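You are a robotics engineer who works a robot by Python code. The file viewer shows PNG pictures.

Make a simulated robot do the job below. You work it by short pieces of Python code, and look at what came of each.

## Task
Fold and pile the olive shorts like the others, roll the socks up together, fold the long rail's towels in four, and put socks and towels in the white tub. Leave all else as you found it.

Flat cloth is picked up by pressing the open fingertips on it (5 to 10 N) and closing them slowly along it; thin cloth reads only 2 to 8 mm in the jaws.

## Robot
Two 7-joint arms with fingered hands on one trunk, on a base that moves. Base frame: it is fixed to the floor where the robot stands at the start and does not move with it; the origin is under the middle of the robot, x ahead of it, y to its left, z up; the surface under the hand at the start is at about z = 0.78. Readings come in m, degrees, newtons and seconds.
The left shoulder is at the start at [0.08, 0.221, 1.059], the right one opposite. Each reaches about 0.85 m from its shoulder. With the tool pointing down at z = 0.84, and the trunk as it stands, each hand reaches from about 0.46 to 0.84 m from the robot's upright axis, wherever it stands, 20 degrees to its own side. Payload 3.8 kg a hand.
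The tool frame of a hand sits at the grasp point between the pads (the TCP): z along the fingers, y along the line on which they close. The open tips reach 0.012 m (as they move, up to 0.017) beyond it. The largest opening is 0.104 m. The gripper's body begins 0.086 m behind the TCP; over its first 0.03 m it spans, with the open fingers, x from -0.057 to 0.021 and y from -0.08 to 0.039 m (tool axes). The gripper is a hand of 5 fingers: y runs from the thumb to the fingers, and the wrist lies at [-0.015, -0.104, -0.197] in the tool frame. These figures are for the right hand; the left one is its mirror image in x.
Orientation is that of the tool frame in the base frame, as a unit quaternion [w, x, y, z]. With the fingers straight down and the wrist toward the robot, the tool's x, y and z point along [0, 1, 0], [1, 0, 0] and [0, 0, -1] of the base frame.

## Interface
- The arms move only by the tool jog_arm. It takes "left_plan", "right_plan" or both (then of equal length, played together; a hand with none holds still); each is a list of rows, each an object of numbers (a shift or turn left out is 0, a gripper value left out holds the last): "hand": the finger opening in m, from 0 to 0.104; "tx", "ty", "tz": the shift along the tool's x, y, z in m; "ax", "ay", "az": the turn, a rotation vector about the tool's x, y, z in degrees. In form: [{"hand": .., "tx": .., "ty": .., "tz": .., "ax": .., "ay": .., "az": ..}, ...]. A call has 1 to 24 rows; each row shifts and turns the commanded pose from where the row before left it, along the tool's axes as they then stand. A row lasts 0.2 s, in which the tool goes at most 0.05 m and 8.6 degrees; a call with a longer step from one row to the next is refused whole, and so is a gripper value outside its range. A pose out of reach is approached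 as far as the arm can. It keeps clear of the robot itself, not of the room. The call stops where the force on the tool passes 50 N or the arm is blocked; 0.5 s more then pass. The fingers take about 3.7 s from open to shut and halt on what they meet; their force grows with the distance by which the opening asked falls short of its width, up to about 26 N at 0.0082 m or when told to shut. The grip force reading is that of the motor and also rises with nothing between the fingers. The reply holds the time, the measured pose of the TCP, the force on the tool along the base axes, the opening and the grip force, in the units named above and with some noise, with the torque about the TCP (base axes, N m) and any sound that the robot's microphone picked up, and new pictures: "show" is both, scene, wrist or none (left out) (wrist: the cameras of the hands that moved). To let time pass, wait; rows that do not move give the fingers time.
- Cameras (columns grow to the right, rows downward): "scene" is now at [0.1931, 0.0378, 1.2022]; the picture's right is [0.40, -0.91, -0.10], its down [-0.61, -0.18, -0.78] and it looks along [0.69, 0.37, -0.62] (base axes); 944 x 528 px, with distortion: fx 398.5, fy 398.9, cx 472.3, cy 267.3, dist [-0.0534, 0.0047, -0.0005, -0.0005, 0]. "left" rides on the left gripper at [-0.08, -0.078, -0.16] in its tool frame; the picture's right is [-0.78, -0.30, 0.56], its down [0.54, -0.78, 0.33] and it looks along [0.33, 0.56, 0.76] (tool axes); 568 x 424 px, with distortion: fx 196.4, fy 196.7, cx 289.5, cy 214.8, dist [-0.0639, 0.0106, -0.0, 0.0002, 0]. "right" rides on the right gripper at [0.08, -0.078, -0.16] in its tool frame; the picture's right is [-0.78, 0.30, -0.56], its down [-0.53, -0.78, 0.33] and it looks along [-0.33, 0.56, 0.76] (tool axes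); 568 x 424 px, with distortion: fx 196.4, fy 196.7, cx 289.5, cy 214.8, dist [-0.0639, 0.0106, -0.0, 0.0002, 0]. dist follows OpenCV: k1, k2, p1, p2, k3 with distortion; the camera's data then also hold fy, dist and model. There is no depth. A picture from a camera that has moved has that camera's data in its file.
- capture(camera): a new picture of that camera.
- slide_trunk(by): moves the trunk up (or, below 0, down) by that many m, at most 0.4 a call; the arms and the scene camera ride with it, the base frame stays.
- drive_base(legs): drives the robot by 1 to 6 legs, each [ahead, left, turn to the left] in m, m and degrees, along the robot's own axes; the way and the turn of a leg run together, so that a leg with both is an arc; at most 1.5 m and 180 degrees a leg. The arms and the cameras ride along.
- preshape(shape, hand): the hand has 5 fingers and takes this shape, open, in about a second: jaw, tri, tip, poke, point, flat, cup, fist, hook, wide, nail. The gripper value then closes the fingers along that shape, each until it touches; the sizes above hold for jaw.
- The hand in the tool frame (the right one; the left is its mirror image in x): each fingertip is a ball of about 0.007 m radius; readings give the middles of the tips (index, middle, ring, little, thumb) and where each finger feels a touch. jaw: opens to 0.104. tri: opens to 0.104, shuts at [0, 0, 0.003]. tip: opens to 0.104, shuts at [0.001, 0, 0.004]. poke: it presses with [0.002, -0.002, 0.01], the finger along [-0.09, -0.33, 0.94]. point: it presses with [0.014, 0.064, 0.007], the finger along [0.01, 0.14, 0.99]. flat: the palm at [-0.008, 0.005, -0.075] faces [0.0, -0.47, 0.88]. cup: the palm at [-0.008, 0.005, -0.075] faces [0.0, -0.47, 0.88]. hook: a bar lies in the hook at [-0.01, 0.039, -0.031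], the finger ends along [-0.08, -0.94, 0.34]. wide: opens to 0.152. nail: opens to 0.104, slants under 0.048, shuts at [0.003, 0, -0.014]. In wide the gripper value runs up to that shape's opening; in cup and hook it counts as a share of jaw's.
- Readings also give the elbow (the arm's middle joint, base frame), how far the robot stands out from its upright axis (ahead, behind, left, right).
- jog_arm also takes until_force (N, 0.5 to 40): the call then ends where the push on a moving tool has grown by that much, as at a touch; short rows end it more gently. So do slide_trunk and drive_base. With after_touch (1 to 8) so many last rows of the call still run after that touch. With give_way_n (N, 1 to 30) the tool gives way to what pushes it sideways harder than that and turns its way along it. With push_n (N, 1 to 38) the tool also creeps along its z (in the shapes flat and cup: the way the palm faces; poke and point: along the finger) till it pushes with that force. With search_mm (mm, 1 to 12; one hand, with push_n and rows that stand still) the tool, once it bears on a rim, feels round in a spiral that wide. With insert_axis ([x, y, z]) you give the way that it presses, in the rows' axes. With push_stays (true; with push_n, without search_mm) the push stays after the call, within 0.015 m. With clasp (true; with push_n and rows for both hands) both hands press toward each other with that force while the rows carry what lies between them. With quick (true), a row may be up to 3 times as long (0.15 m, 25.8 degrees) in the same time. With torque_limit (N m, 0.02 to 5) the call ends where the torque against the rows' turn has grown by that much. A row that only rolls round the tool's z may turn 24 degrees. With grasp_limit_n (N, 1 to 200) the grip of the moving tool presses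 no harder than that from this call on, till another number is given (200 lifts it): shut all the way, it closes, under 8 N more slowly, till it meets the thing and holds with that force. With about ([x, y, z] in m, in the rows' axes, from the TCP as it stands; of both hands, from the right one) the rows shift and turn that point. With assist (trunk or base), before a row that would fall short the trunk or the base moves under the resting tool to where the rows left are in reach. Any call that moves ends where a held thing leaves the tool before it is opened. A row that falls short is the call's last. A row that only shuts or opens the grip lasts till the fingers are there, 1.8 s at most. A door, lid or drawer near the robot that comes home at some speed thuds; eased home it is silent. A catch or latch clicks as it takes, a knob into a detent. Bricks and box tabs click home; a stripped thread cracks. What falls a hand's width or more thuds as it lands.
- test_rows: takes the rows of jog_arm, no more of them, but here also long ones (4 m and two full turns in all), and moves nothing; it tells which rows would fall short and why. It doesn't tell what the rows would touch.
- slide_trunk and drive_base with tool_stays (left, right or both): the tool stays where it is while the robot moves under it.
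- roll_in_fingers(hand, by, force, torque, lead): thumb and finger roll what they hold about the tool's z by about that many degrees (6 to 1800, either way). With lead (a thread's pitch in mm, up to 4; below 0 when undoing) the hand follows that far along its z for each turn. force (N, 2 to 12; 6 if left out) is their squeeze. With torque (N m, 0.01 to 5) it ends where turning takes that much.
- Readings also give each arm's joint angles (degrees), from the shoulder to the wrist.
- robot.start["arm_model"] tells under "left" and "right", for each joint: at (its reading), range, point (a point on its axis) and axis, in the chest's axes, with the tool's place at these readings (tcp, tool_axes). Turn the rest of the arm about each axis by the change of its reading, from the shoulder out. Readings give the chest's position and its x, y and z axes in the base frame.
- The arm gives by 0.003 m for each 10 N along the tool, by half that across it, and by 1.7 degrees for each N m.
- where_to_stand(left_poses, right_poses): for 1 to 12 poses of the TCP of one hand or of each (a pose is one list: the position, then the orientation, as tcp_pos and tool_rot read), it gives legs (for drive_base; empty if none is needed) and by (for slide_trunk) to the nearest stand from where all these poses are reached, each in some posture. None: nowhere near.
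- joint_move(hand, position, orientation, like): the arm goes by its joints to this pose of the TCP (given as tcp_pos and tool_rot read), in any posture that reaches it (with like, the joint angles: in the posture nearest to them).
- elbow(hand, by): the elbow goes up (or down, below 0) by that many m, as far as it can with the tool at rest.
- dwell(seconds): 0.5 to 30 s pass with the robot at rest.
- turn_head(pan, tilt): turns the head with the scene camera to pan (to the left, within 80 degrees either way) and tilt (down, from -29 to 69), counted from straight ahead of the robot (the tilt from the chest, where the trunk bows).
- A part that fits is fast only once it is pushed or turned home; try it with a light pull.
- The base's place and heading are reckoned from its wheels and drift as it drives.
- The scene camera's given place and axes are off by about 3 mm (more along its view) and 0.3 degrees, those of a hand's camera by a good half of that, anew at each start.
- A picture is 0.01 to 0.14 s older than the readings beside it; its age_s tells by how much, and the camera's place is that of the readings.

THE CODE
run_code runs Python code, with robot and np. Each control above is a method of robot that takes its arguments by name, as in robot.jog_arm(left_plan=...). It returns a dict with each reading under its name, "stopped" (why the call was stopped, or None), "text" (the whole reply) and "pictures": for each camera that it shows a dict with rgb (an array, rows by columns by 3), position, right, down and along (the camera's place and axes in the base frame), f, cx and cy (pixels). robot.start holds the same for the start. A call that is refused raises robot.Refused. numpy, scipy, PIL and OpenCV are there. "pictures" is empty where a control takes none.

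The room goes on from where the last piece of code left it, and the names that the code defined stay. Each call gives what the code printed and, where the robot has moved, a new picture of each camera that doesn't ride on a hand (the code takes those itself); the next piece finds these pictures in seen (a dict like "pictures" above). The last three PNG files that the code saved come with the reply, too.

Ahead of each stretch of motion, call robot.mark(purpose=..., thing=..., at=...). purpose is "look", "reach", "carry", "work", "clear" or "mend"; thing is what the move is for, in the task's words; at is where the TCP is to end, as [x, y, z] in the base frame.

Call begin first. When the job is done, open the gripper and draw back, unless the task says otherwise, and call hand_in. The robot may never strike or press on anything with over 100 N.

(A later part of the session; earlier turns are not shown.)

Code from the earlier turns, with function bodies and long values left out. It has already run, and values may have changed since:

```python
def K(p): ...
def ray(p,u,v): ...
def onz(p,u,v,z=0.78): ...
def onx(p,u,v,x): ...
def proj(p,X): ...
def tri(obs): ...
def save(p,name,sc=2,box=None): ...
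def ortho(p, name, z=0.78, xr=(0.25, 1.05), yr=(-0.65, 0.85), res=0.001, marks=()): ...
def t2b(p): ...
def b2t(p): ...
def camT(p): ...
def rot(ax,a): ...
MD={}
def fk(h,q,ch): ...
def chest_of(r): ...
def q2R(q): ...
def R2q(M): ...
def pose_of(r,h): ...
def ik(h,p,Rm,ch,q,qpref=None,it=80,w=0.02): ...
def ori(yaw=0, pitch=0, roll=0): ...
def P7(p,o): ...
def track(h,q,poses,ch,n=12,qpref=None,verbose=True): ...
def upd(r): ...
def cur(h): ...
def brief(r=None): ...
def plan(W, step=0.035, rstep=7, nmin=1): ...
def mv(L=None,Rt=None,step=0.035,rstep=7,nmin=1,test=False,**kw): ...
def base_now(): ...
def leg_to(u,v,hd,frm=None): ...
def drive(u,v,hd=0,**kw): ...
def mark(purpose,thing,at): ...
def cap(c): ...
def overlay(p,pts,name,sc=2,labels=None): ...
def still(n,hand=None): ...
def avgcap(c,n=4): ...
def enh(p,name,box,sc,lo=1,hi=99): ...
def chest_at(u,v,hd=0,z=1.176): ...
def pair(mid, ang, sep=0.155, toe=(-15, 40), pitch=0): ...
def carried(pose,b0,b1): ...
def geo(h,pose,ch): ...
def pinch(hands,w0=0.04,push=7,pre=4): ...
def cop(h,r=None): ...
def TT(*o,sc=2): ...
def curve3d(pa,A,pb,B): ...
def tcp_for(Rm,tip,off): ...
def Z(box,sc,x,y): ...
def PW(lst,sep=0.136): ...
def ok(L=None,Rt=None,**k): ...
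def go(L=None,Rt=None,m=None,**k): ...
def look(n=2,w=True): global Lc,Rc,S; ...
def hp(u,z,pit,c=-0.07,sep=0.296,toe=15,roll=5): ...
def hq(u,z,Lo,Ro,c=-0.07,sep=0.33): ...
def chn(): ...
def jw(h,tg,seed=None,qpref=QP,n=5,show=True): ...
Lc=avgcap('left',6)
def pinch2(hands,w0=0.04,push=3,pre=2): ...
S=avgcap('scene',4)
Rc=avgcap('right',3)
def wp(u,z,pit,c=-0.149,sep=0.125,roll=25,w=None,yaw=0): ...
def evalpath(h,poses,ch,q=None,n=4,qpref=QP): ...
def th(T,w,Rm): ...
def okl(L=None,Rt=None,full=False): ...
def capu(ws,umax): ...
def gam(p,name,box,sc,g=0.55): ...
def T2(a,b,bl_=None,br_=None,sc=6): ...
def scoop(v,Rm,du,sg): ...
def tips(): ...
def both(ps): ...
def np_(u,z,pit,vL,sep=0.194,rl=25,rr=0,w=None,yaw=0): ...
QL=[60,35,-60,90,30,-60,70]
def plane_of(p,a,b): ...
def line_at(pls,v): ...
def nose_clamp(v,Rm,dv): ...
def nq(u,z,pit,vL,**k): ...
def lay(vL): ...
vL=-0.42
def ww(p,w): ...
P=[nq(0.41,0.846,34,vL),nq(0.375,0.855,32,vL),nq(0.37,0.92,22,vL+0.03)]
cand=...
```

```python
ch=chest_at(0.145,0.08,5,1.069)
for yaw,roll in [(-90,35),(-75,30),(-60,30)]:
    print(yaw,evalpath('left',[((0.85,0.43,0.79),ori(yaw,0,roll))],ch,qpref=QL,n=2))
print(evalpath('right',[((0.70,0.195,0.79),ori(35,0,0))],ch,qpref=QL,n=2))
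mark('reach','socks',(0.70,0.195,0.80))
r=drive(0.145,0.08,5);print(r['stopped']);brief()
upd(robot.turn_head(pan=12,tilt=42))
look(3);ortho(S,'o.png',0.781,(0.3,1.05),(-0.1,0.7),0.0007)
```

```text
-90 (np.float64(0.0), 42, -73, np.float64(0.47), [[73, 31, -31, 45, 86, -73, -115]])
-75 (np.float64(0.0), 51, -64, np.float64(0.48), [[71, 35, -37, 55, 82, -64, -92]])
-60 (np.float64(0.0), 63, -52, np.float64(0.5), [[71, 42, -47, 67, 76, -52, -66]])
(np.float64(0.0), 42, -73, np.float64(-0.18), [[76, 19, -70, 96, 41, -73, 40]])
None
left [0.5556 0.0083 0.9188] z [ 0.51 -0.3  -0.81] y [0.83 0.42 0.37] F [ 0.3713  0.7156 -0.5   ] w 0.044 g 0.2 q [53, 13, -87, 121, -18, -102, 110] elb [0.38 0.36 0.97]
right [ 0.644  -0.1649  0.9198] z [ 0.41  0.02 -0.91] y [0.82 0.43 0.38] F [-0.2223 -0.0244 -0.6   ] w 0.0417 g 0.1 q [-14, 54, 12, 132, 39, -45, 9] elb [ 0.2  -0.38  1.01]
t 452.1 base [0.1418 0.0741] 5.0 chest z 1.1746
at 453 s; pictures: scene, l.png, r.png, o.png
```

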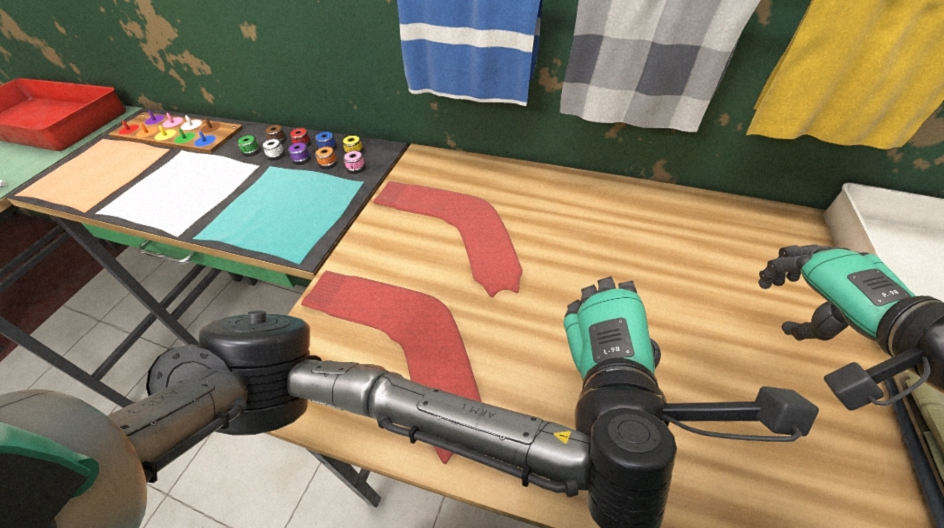

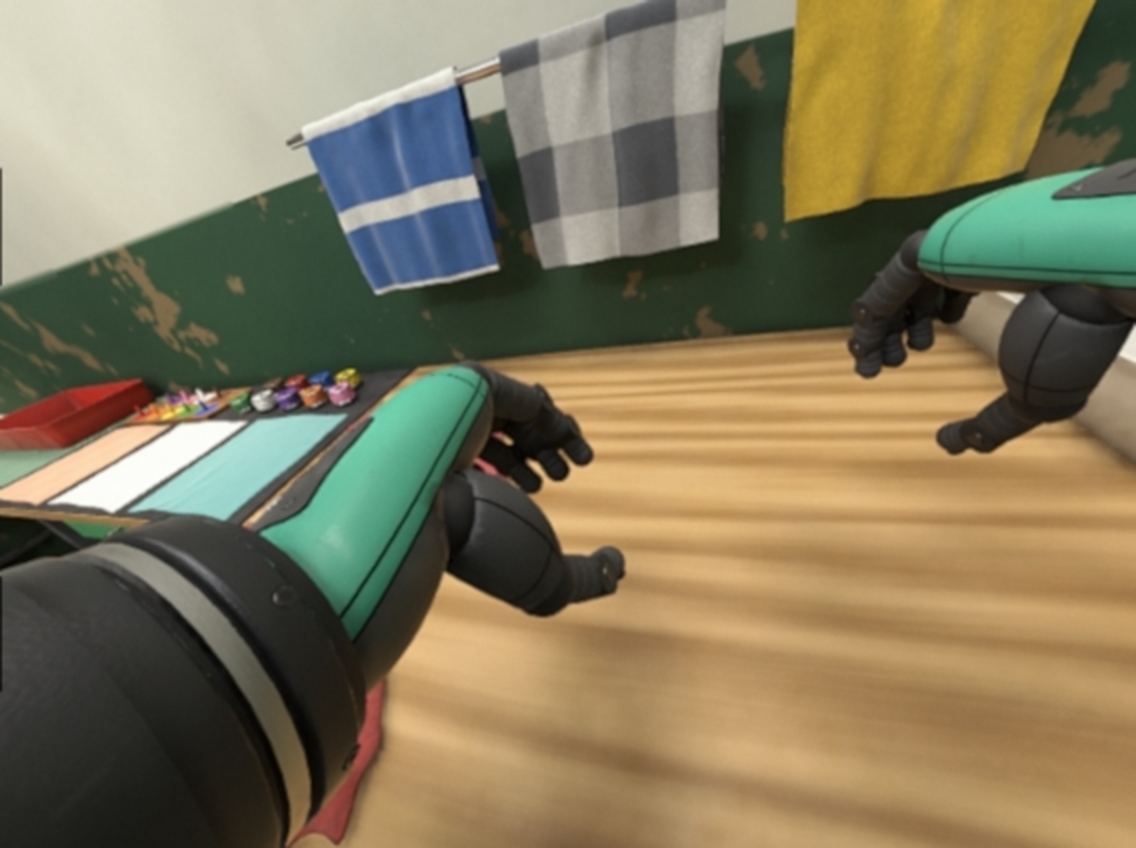

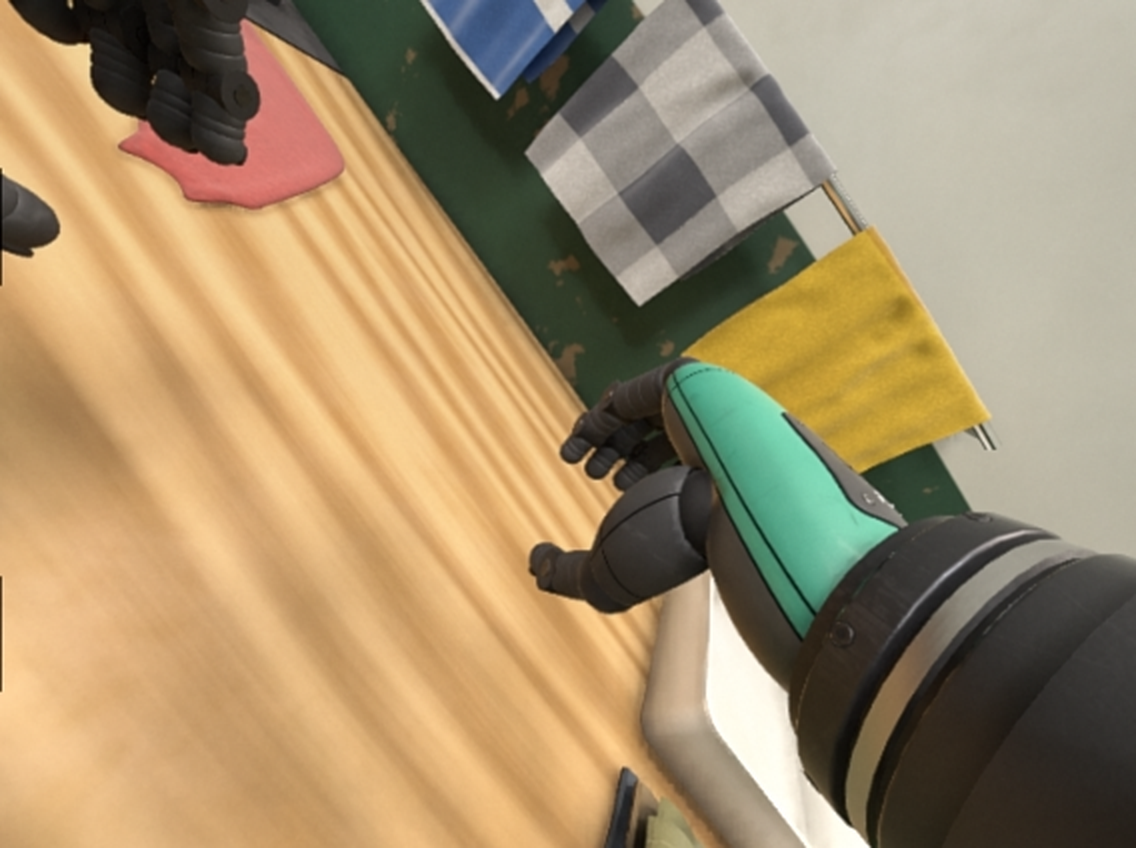

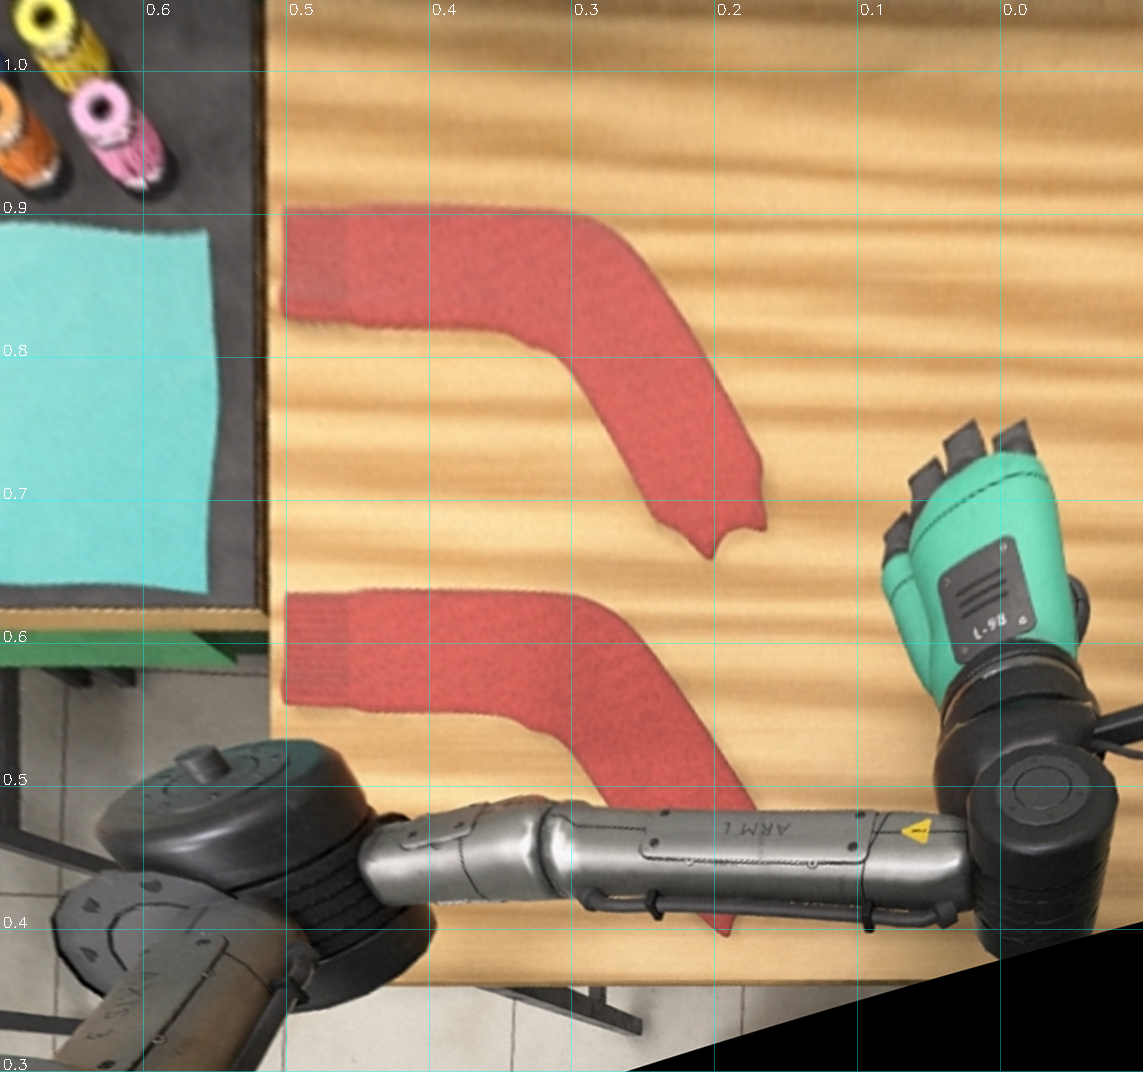

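```python
OL=ori(-75,0,30);OR=ori(30,0,0)
wl=jw('left',((0.79,0.43,0.96),OL,0.036),qpref=[71,35,-37,55,82,-64,-92]);wr=jw('right',((0.69,0.19,0.95),OR,0.036),qpref=[76,19,-70,96,41,-73,40])
print(okl(wl,wr))
wl2=[((0.79,0.43,0.96),OL,0.036)];wr2=[((0.69,0.19,0.95),OR,0.036)]
print(ok(wl2,wr2,step=0.045,rstep=8))
```

```text
left [ 65.  42. -37.  65.  84. -69. -85.] 0.0 [[0.62, 0.09, 0.86], [0.66, 0.19, 0.84], [0.7, 0.27, 0.85], [0.74, 0.35, 0.89], [0.79, 0.43, 0.96]]
right [ 76.  16. -69.  90.  45. -76.  42.] 0.0 [[0.67, -0.11, 0.89], [0.69, -0.02, 0.89], [0.69, 0.08, 0.91], [0.69, 0.15, 0.93], [0.69, 0.19, 0.95]]
every row is in reach
every row is in reach
at 453 s; pictures: scene
```

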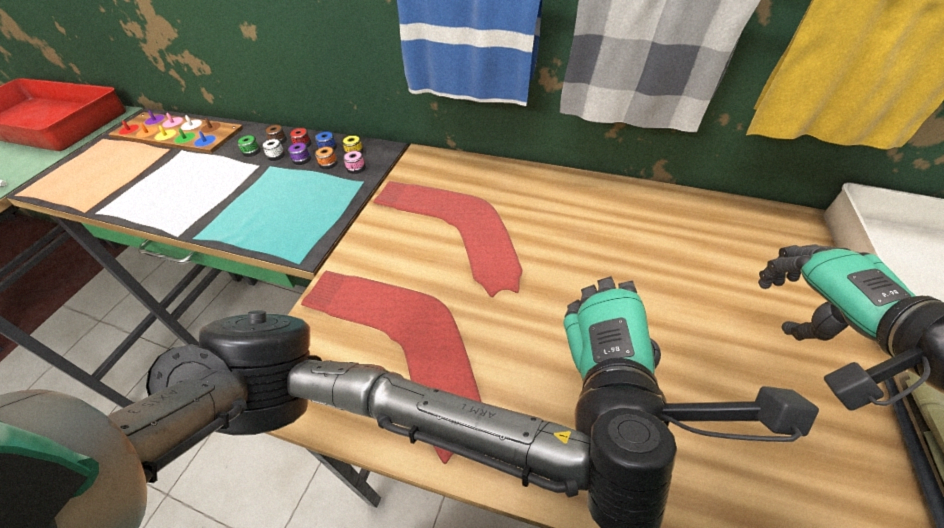

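```python
r=go(wl2,wr2,m=('reach','socks',(0.865,0.445,0.79)),step=0.045,rstep=8)
r=upd(robot.slide_trunk(by=-0.105));print(r['stopped']);brief()
look(3);ortho(S,'o.png',0.781,(0.3,1.05),(-0.1,0.7),0.0007)
print(okl([((0.862,0.445,0.80),OL)],[((0.705,0.204,0.80),OR)]))
```

```text
left [0.7893 0.4316 0.9603] z [ 0.48  0.13 -0.87] y [ 0.26 -0.96 -0.  ] F [-0.2608  0.7362 -0.5   ] w 0.0347 g 0.0 q [95, 52, -92, 66, 121, -49, -89] elb [0.35 0.53 1.16]
right [0.6886 0.1911 0.9509] z [-0. -0. -1.] y [ 0.87  0.5  -0.  ] F [-0.0244  0.2223  0.    ] w 0.0361 g 0.0 q [60, 7, -49, 90, 28, -87, 29] elb [ 0.45 -0.13  1.01]
t 457.1 base [0.1417 0.0736] 5.0 chest z 1.1752
None
left [0.7893 0.4318 0.8578] z [ 0.49  0.13 -0.86] y [ 0.26 -0.97 -0.  ] F [-0.3199  0.8647 -0.6   ] w 0.0347 g 0.1 q [68, 51, -38, 80, 88, -67, -78] elb [0.36 0.54 0.96]
right [0.6877 0.1913 0.8476] z [ 0.  0. -1.] y [0.87 0.5  0.  ] F [-0.528  0.302  0.3  ] w 0.0361 g 0.0 q [58, 1, -41, 100, 17, -96, 24] elb [ 0.46 -0.1   0.86]
t 459.0 base [0.1417 0.0736] 5.0 chest z 1.0624
every row is in reach
at 459 s; pictures: scene, l.png, r.png, o.png
```

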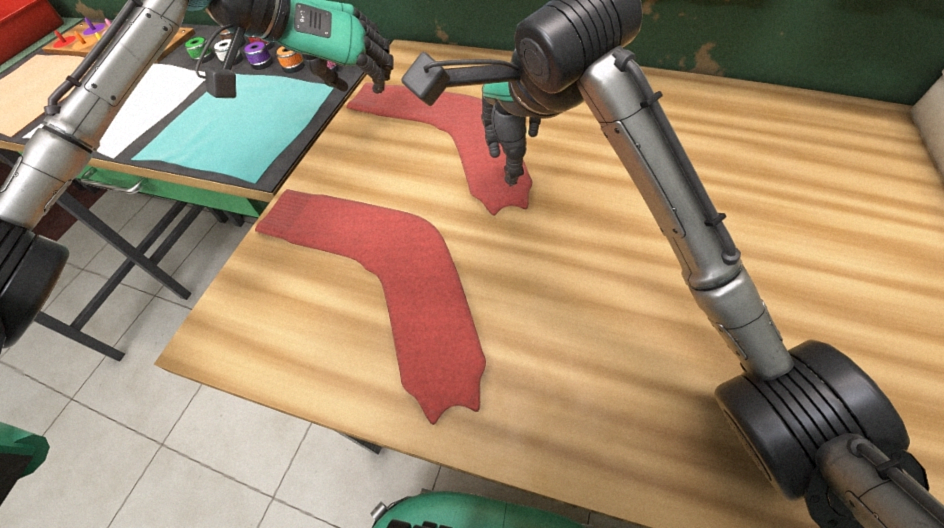

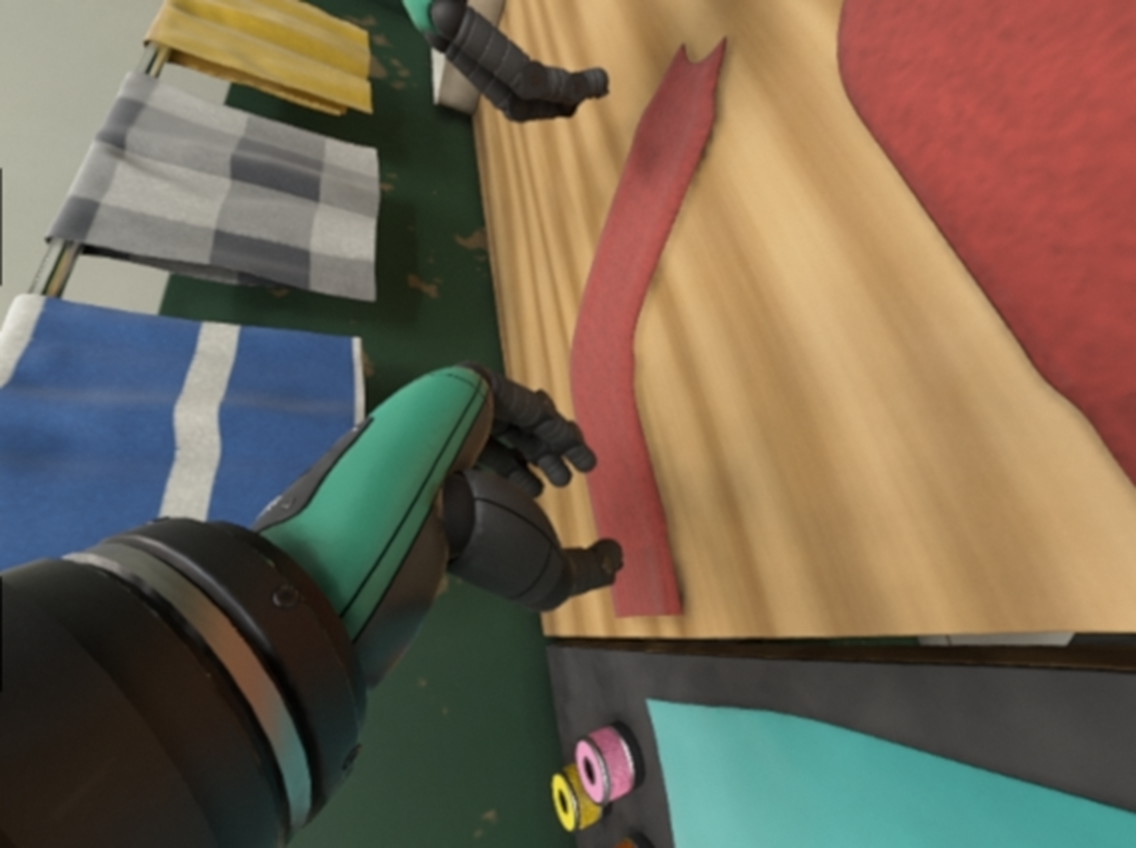

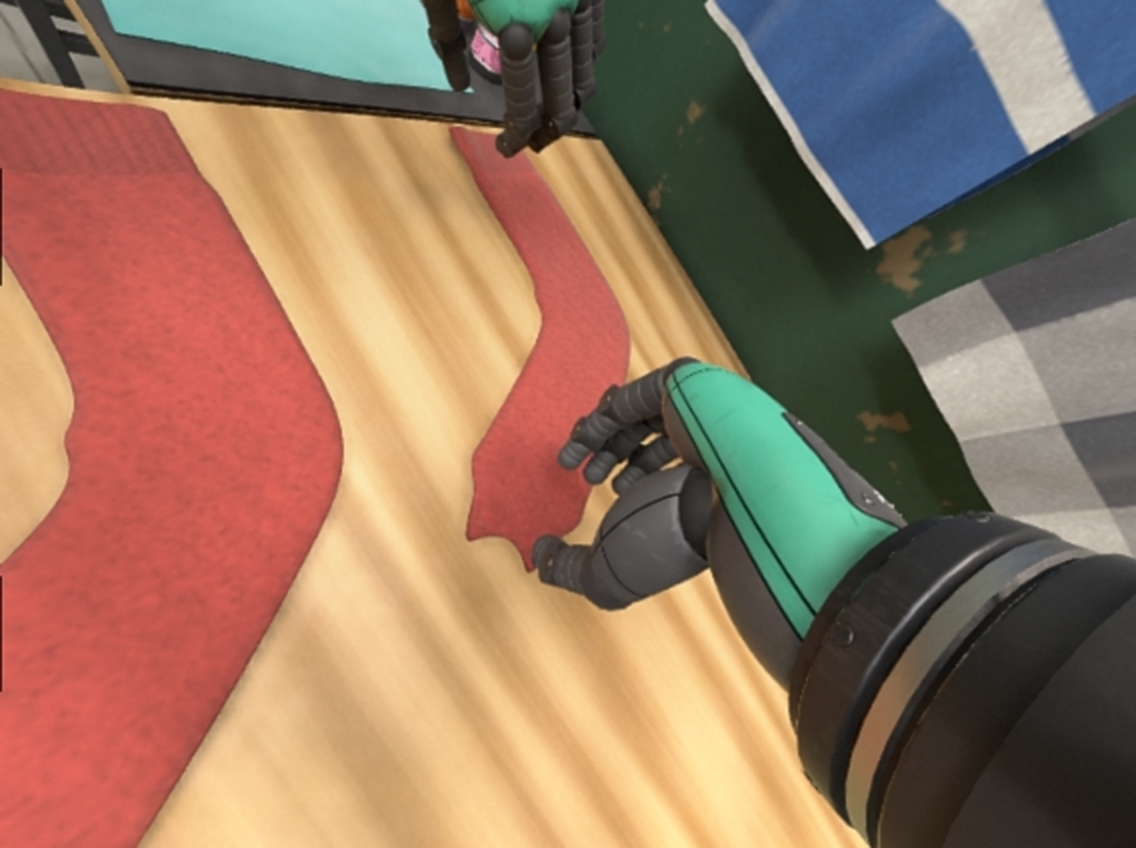

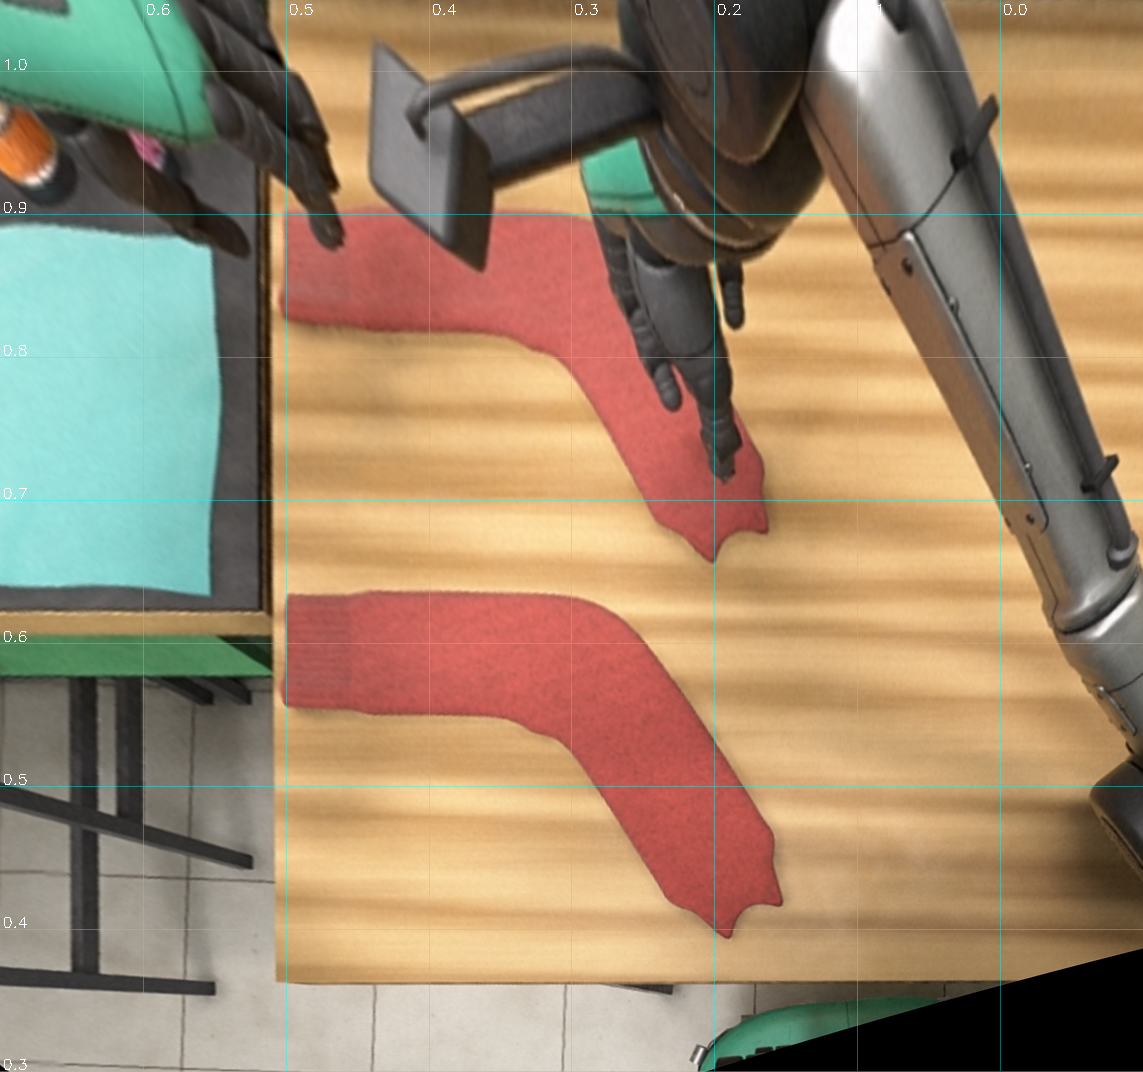

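```python
mark('reach','socks',(0.705,0.204,0.79))
r=upd(robot.elbow(hand='right',by=0.11));brief()
r=go([((0.858,0.445,0.812),OL),((0.861,0.445,0.797),OL)],[((0.705,0.204,0.812),OR),((0.705,0.204,0.797),OR)],step=0.03)
if r and b2t(r['right_elbow'])[2]>0.88:
    r=pinch2(('left','right'),0.036,5,3);tips()
look(2)
```

```text
left [0.7899 0.4314 0.8552] z [ 0.48  0.13 -0.87] y [ 0.26 -0.97  0.  ] F [-0.2261  0.83   -0.6   ] w 0.0347 g 0.1 q [68, 51, -38, 80, 88, -67, -78] elb [0.36 0.54 0.96]
right [0.6885 0.1915 0.8453] z [-0. -0. -1.] y [ 0.87  0.5  -0.  ] F [-0.2814  0.1041  0.1   ] w 0.0361 g 0.1 q [86, 20, -71, 100, 46, -80, 49] elb [ 0.52 -0.18  0.97]
t 460.4 base [0.1417 0.0736] 5.0 chest z 1.0618
left [0.8605 0.4454 0.7966] z [ 0.48  0.13 -0.87] y [ 0.26 -0.97 -0.  ] F [-0.3199  0.8647 -0.3   ] w 0.0347 g 0.2 q [77, 35, -40, 49, 86, -65, -95] elb [0.42 0.48 0.95]
right [0.7054 0.2029 0.7964] z [ 0. -0. -1.] y [0.87 0.5  0.  ] F [-0.3752  0.1388  0.    ] w 0.0361 g 0.0 q [82, 17, -74, 94, 41, -74, 48] elb [ 0.52 -0.17  0.95]
t 462.4 base [0.1417 0.0736] 5.0 chest z 1.0619
STOPPED: stopped in row 4 (left hand): the held thing left the tool; the commanded pose is now the measured one
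STOPPED: stopped in row 5 (left hand): the held thing left the tool; the commanded pose is now the measured one
left [0.8659 0.4458 0.7949] z [ 0.49  0.13 -0.86] y [ 0.26 -0.97  0.01] F [0.7465 0.5768 4.1   ] w 0.0 g 25.9 q [78, 34, -40, 46, 86, -65, -97] elb [0.43 0.47 0.96]
right [0.7055 0.2041 0.7905] z [ 0.01  0.   -1.  ] y [0.87 0.5  0.01] F [0.0412 1.2642 3.5   ] w 0.0045 g 26.0 q [81, 17, -74, 94, 40, -73, 48] elb [ 0.52 -0.17  0.94]
t 467.6 base [0.1418 0.0737] 5.0 chest z 1.0622
left_fingertips: [[-0.0065, 0.0049, 0.0047], [0.0097, 0.0007, 0.0048], [0.0285, 0.0003, -0.0001], [0.0423, 0.0018, -0.0124], [0.0006, -0.0011, 0.003]]
right_fingertips: [[0.0053, 0.0079, 0.0032], [-0.0113, 0.0099, 0.0029], [-0.0281, 0.0047, 0.001], [-0.0419, 0.0064, -0.0121], [-0.0011, 0.0071, -0.0037]]
at 468 s; pictures: scene, s.png, l.png, r.png
```

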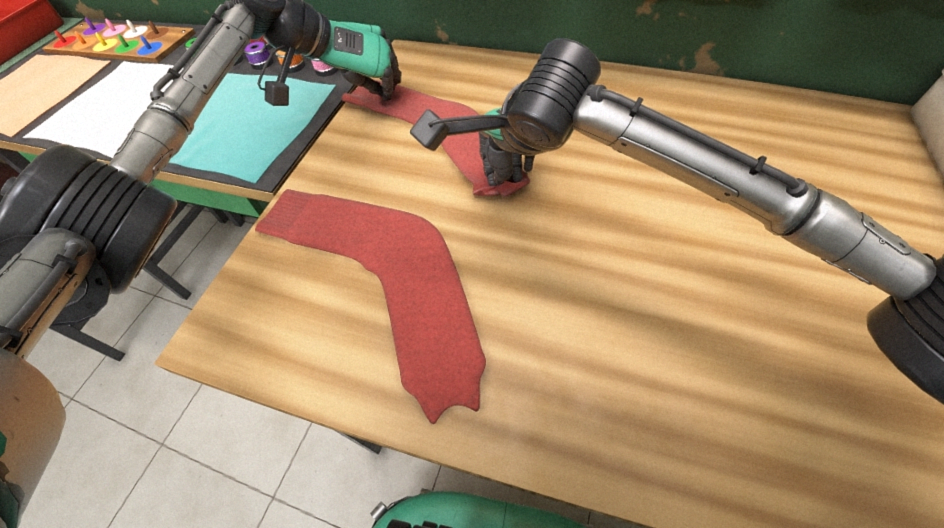

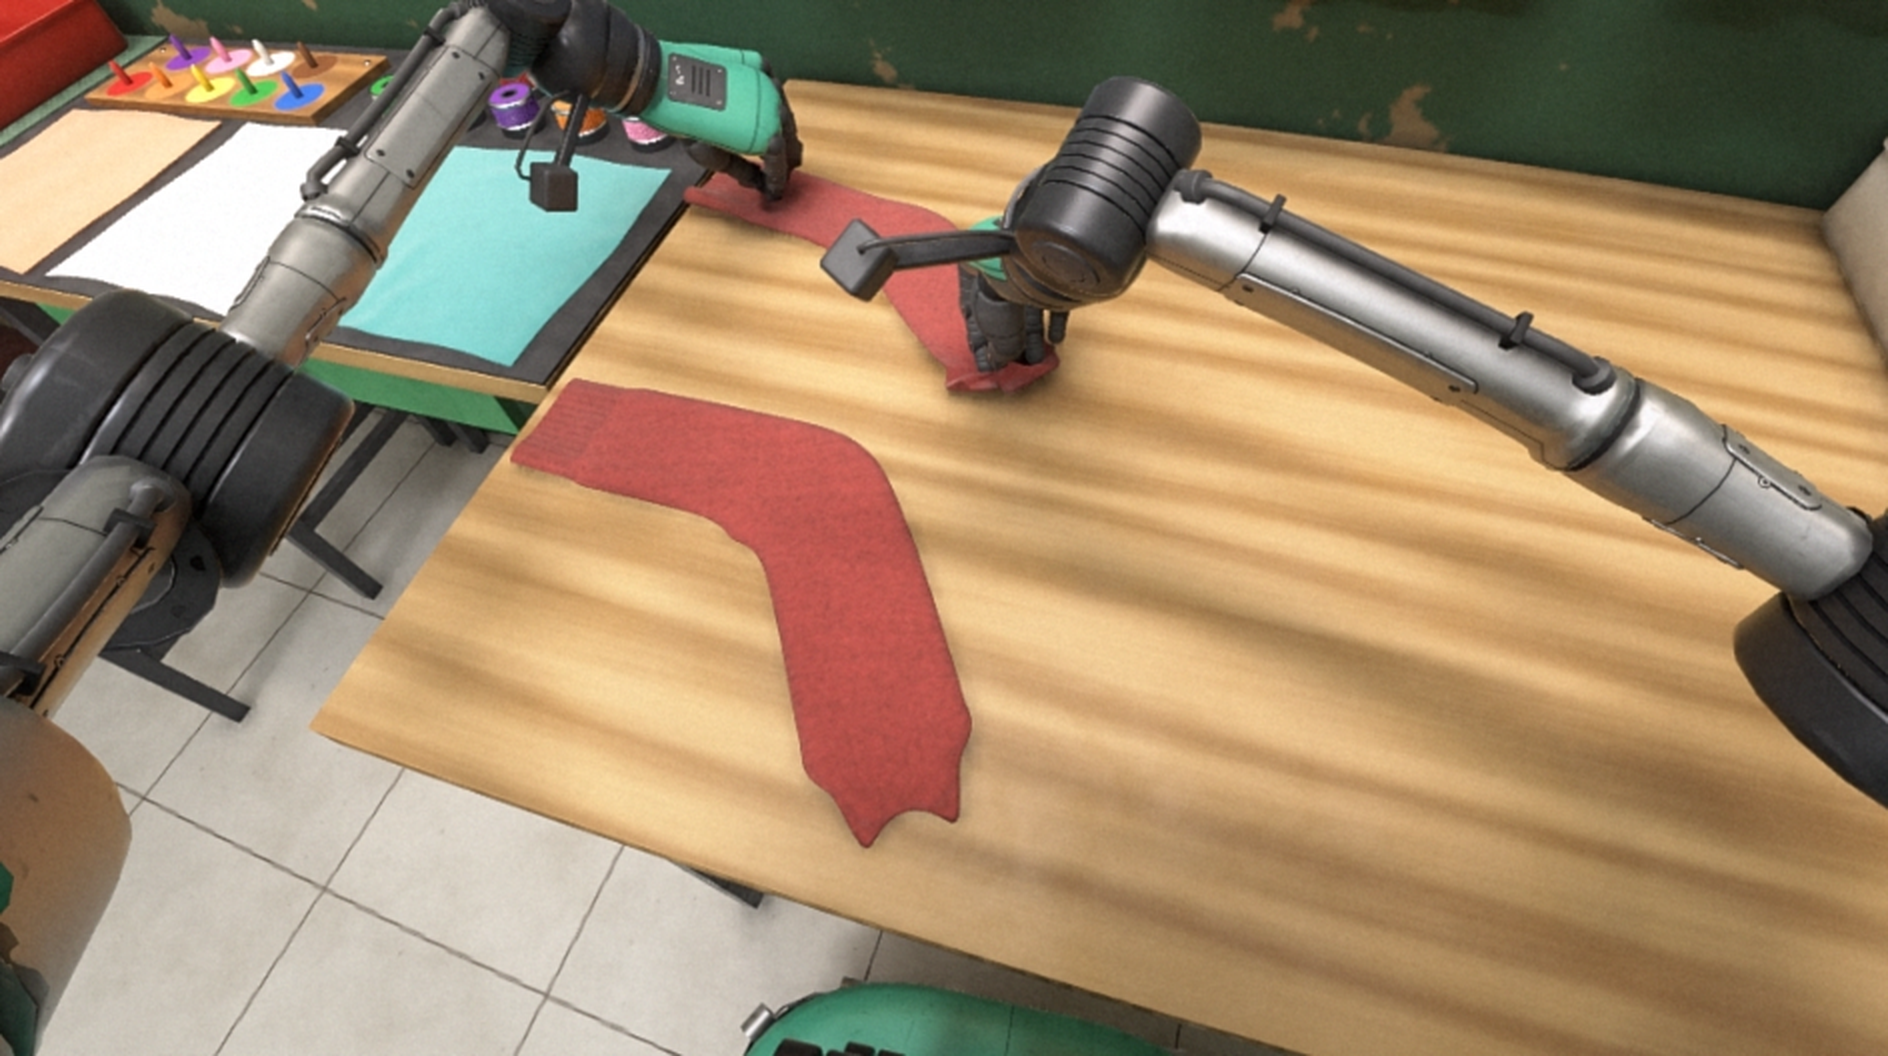

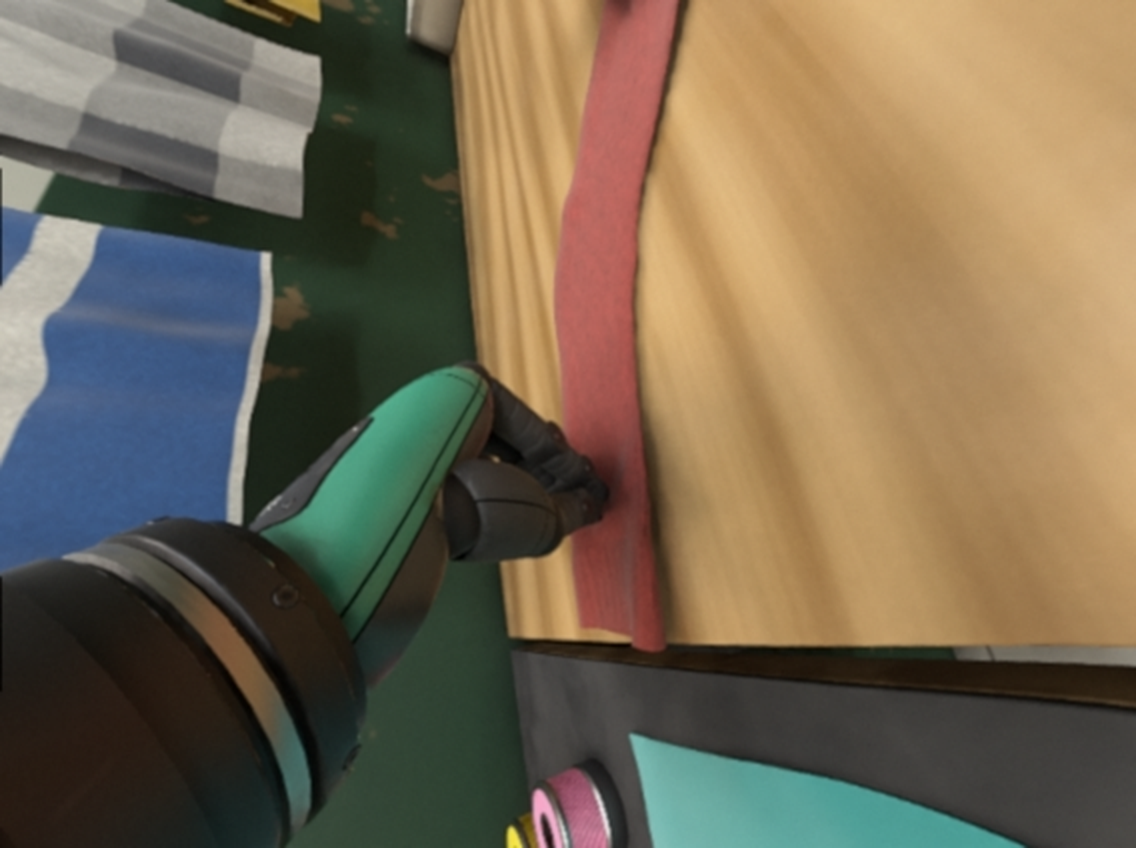

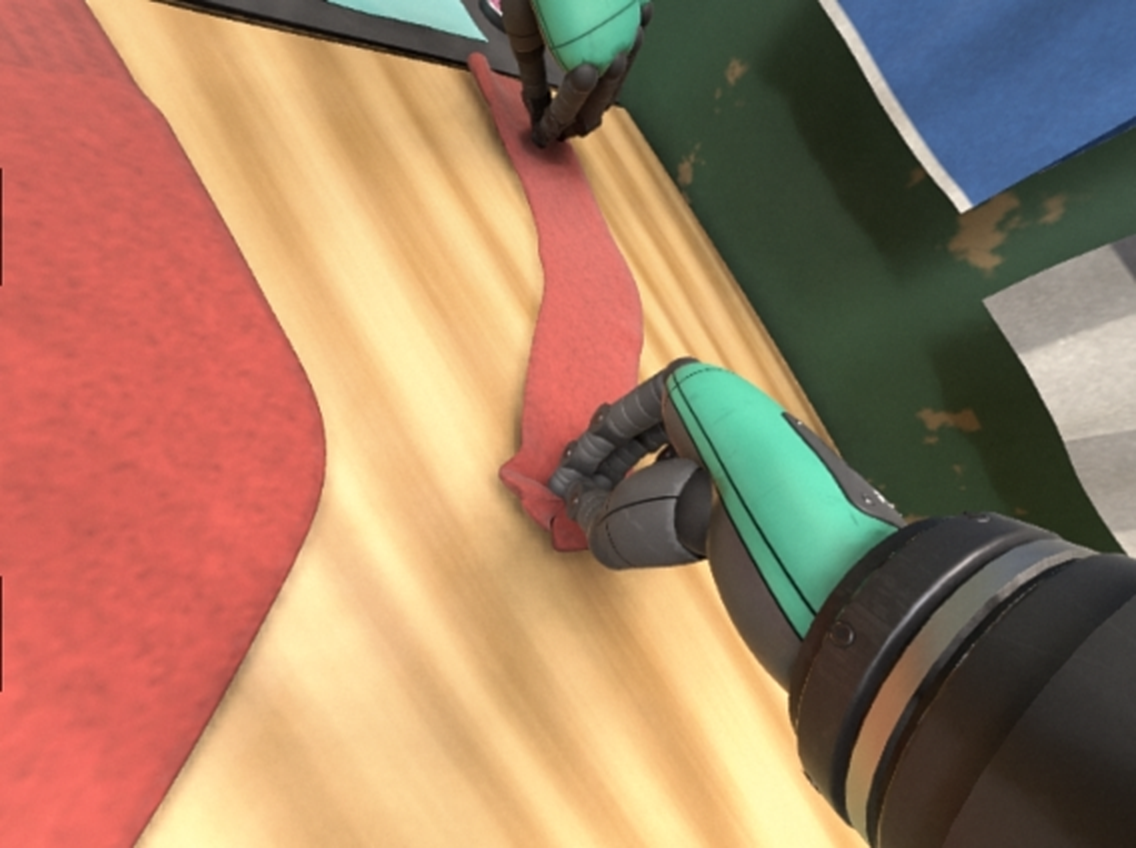

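```python
look(4)
gam(Rc,'er.png',(230,190,350,300),9,0.8);gam(S,'es.png',(440,130,560,220),10,0.7);gam(Lc,'el.png',(250,190,370,340),7,0.7)
```

```text
at 468 s; pictures: er.png, es.png, el.png
```

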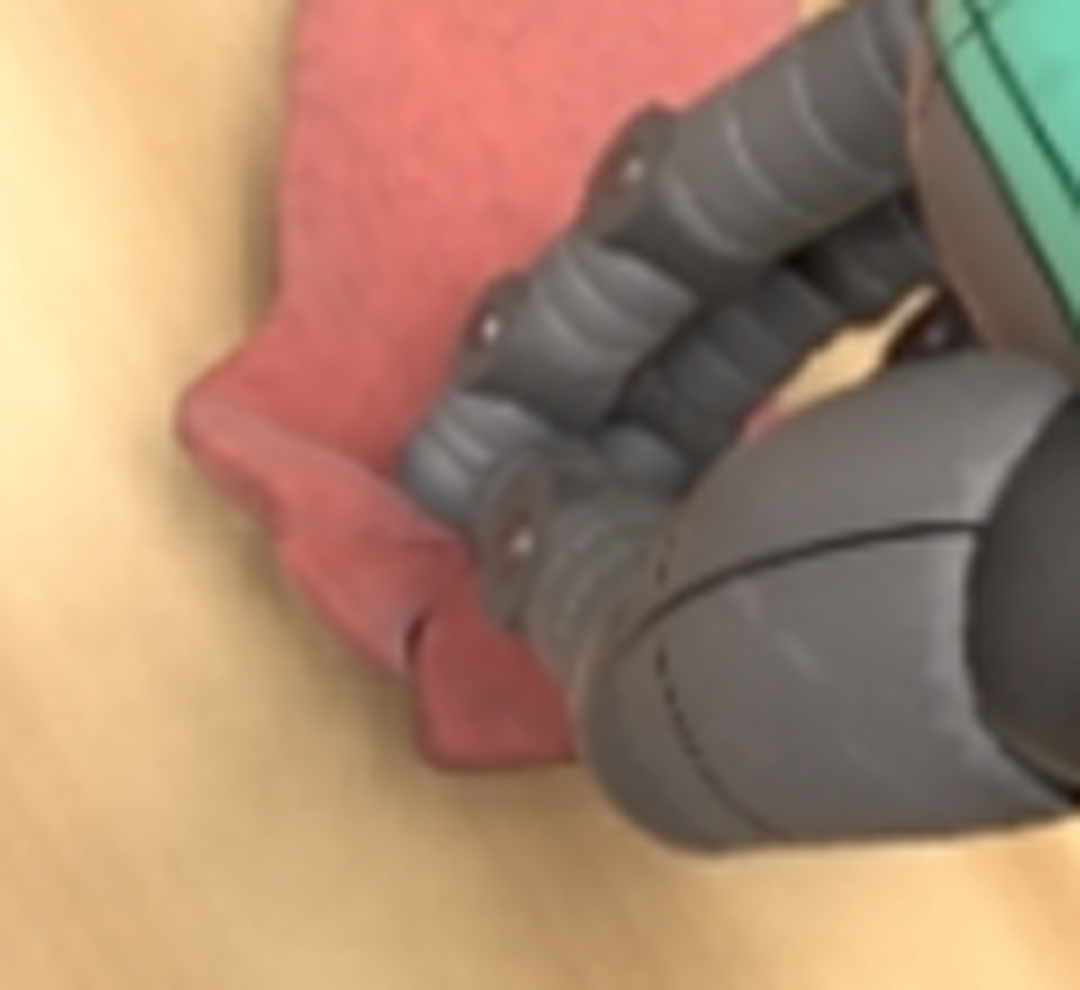

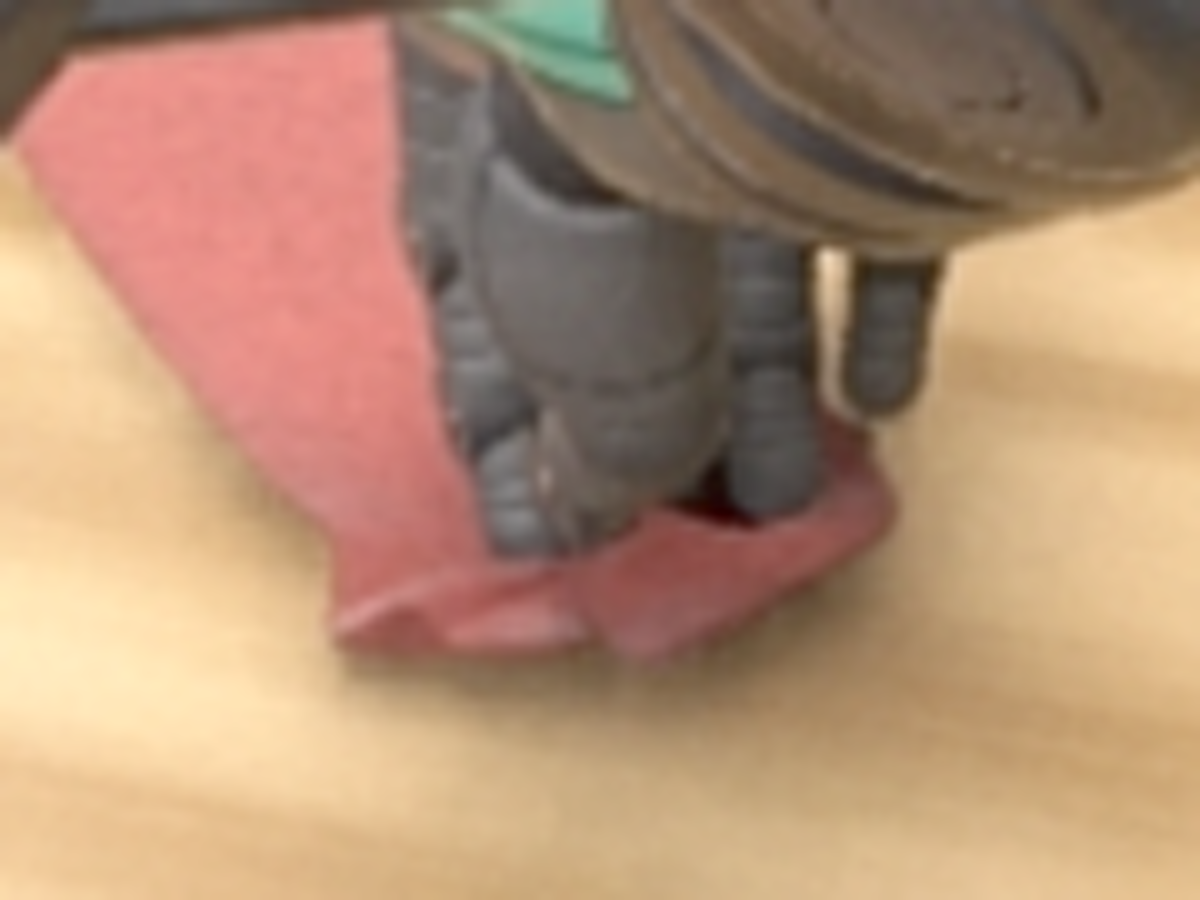

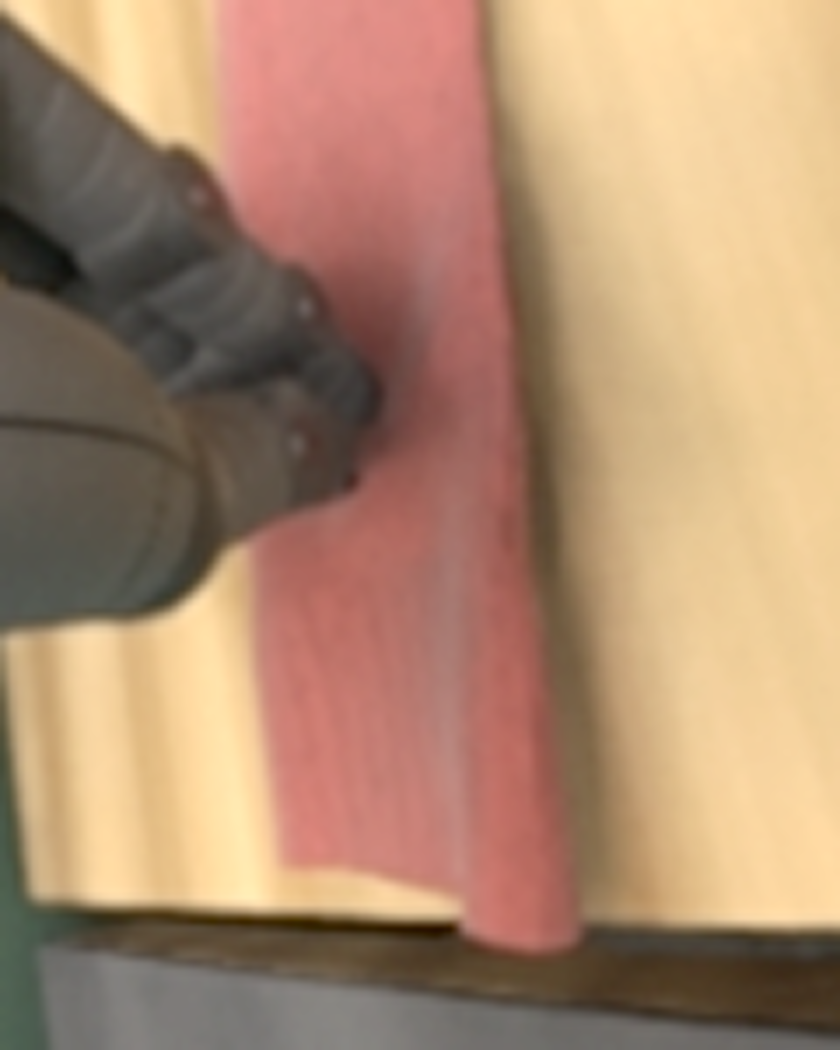

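```python
mark('mend','socks',(0.862,0.44,0.793))
OL=ori(-75,5,24)
r=go([((0.862,0.443,0.812),OL,0.052)],None,step=0.02)
r=upd(robot.jog_arm(left_plan=still(1,0.055)))
r=go([((0.859,0.44,0.797),OL)],None,step=0.02)
r=upd(robot.jog_arm(left_plan=still(4),push_n=7));brief()
```

```text
left [0.8615 0.4433 0.809 ] z [ 0.41  0.03 -0.91] y [ 0.26 -0.96  0.09] F [ 0.0206  0.6321 -0.4   ] w 0.0417 g 0.0 q [83, 30, -38, 34, 89, -72, -98] elb [0.45 0.46 0.98]
right [0.7066 0.2038 0.7897] z [ 0.01  0.   -1.  ] y [0.87 0.5  0.01] F [ 0.1182 -0.257   3.8   ] w 0.0031 g 26.0 q [81, 17, -74, 94, 40, -73, 48] elb [ 0.52 -0.17  0.94]
t 468.5 base [0.1417 0.0736] 5.0 chest z 1.062
STOPPED: stopped in row 1 (right hand): the held thing left the tool; the commanded pose is now the measured one
left [0.8582 0.4386 0.7974] z [ 0.41  0.03 -0.91] y [ 0.26 -0.96  0.09] F [-0.0385  0.7606 -0.3   ] w 0.0546 g 0.1 q [81, 31, -38, 37, 89, -71, -98] elb [0.44 0.46 0.97]
right [0.7064 0.2045 0.7916] z [ 0.01  0.01 -1.  ] y [0.87 0.5  0.01] F [-0.257  -0.1182  0.6   ] w 0.0 g 26.2 q [81, 17, -74, 94, 40, -74, 48] elb [ 0.52 -0.17  0.94]
t 470.9 base [0.1417 0.0736] 5.0 chest z 1.062
left [0.8611 0.4386 0.7939] z [ 0.41  0.03 -0.91] y [ 0.26 -0.96  0.08] F [-1.7229  0.5307  6.    ] w 0.0549 g 0.1 q [82, 30, -38, 34, 88, -71, -99] elb [0.45 0.45 0.97]
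right [0.7058 0.2038 0.7917] z [ 0.01  0.01 -1.  ] y [0.87 0.5  0.01] F [-0.1876  0.0694  0.4   ] w 0.0 g 25.9 q [81, 17, -74, 94, 40, -73, 48] elb [ 0.52 -0.17  0.94]
t 472.1 base [0.1416 0.0736] 5.0 chest z 1.0621
  | left_touch: [-, -, -, -, [-0.0015, -0.0399, 0.0125]]
at 472 s; pictures: scene
```

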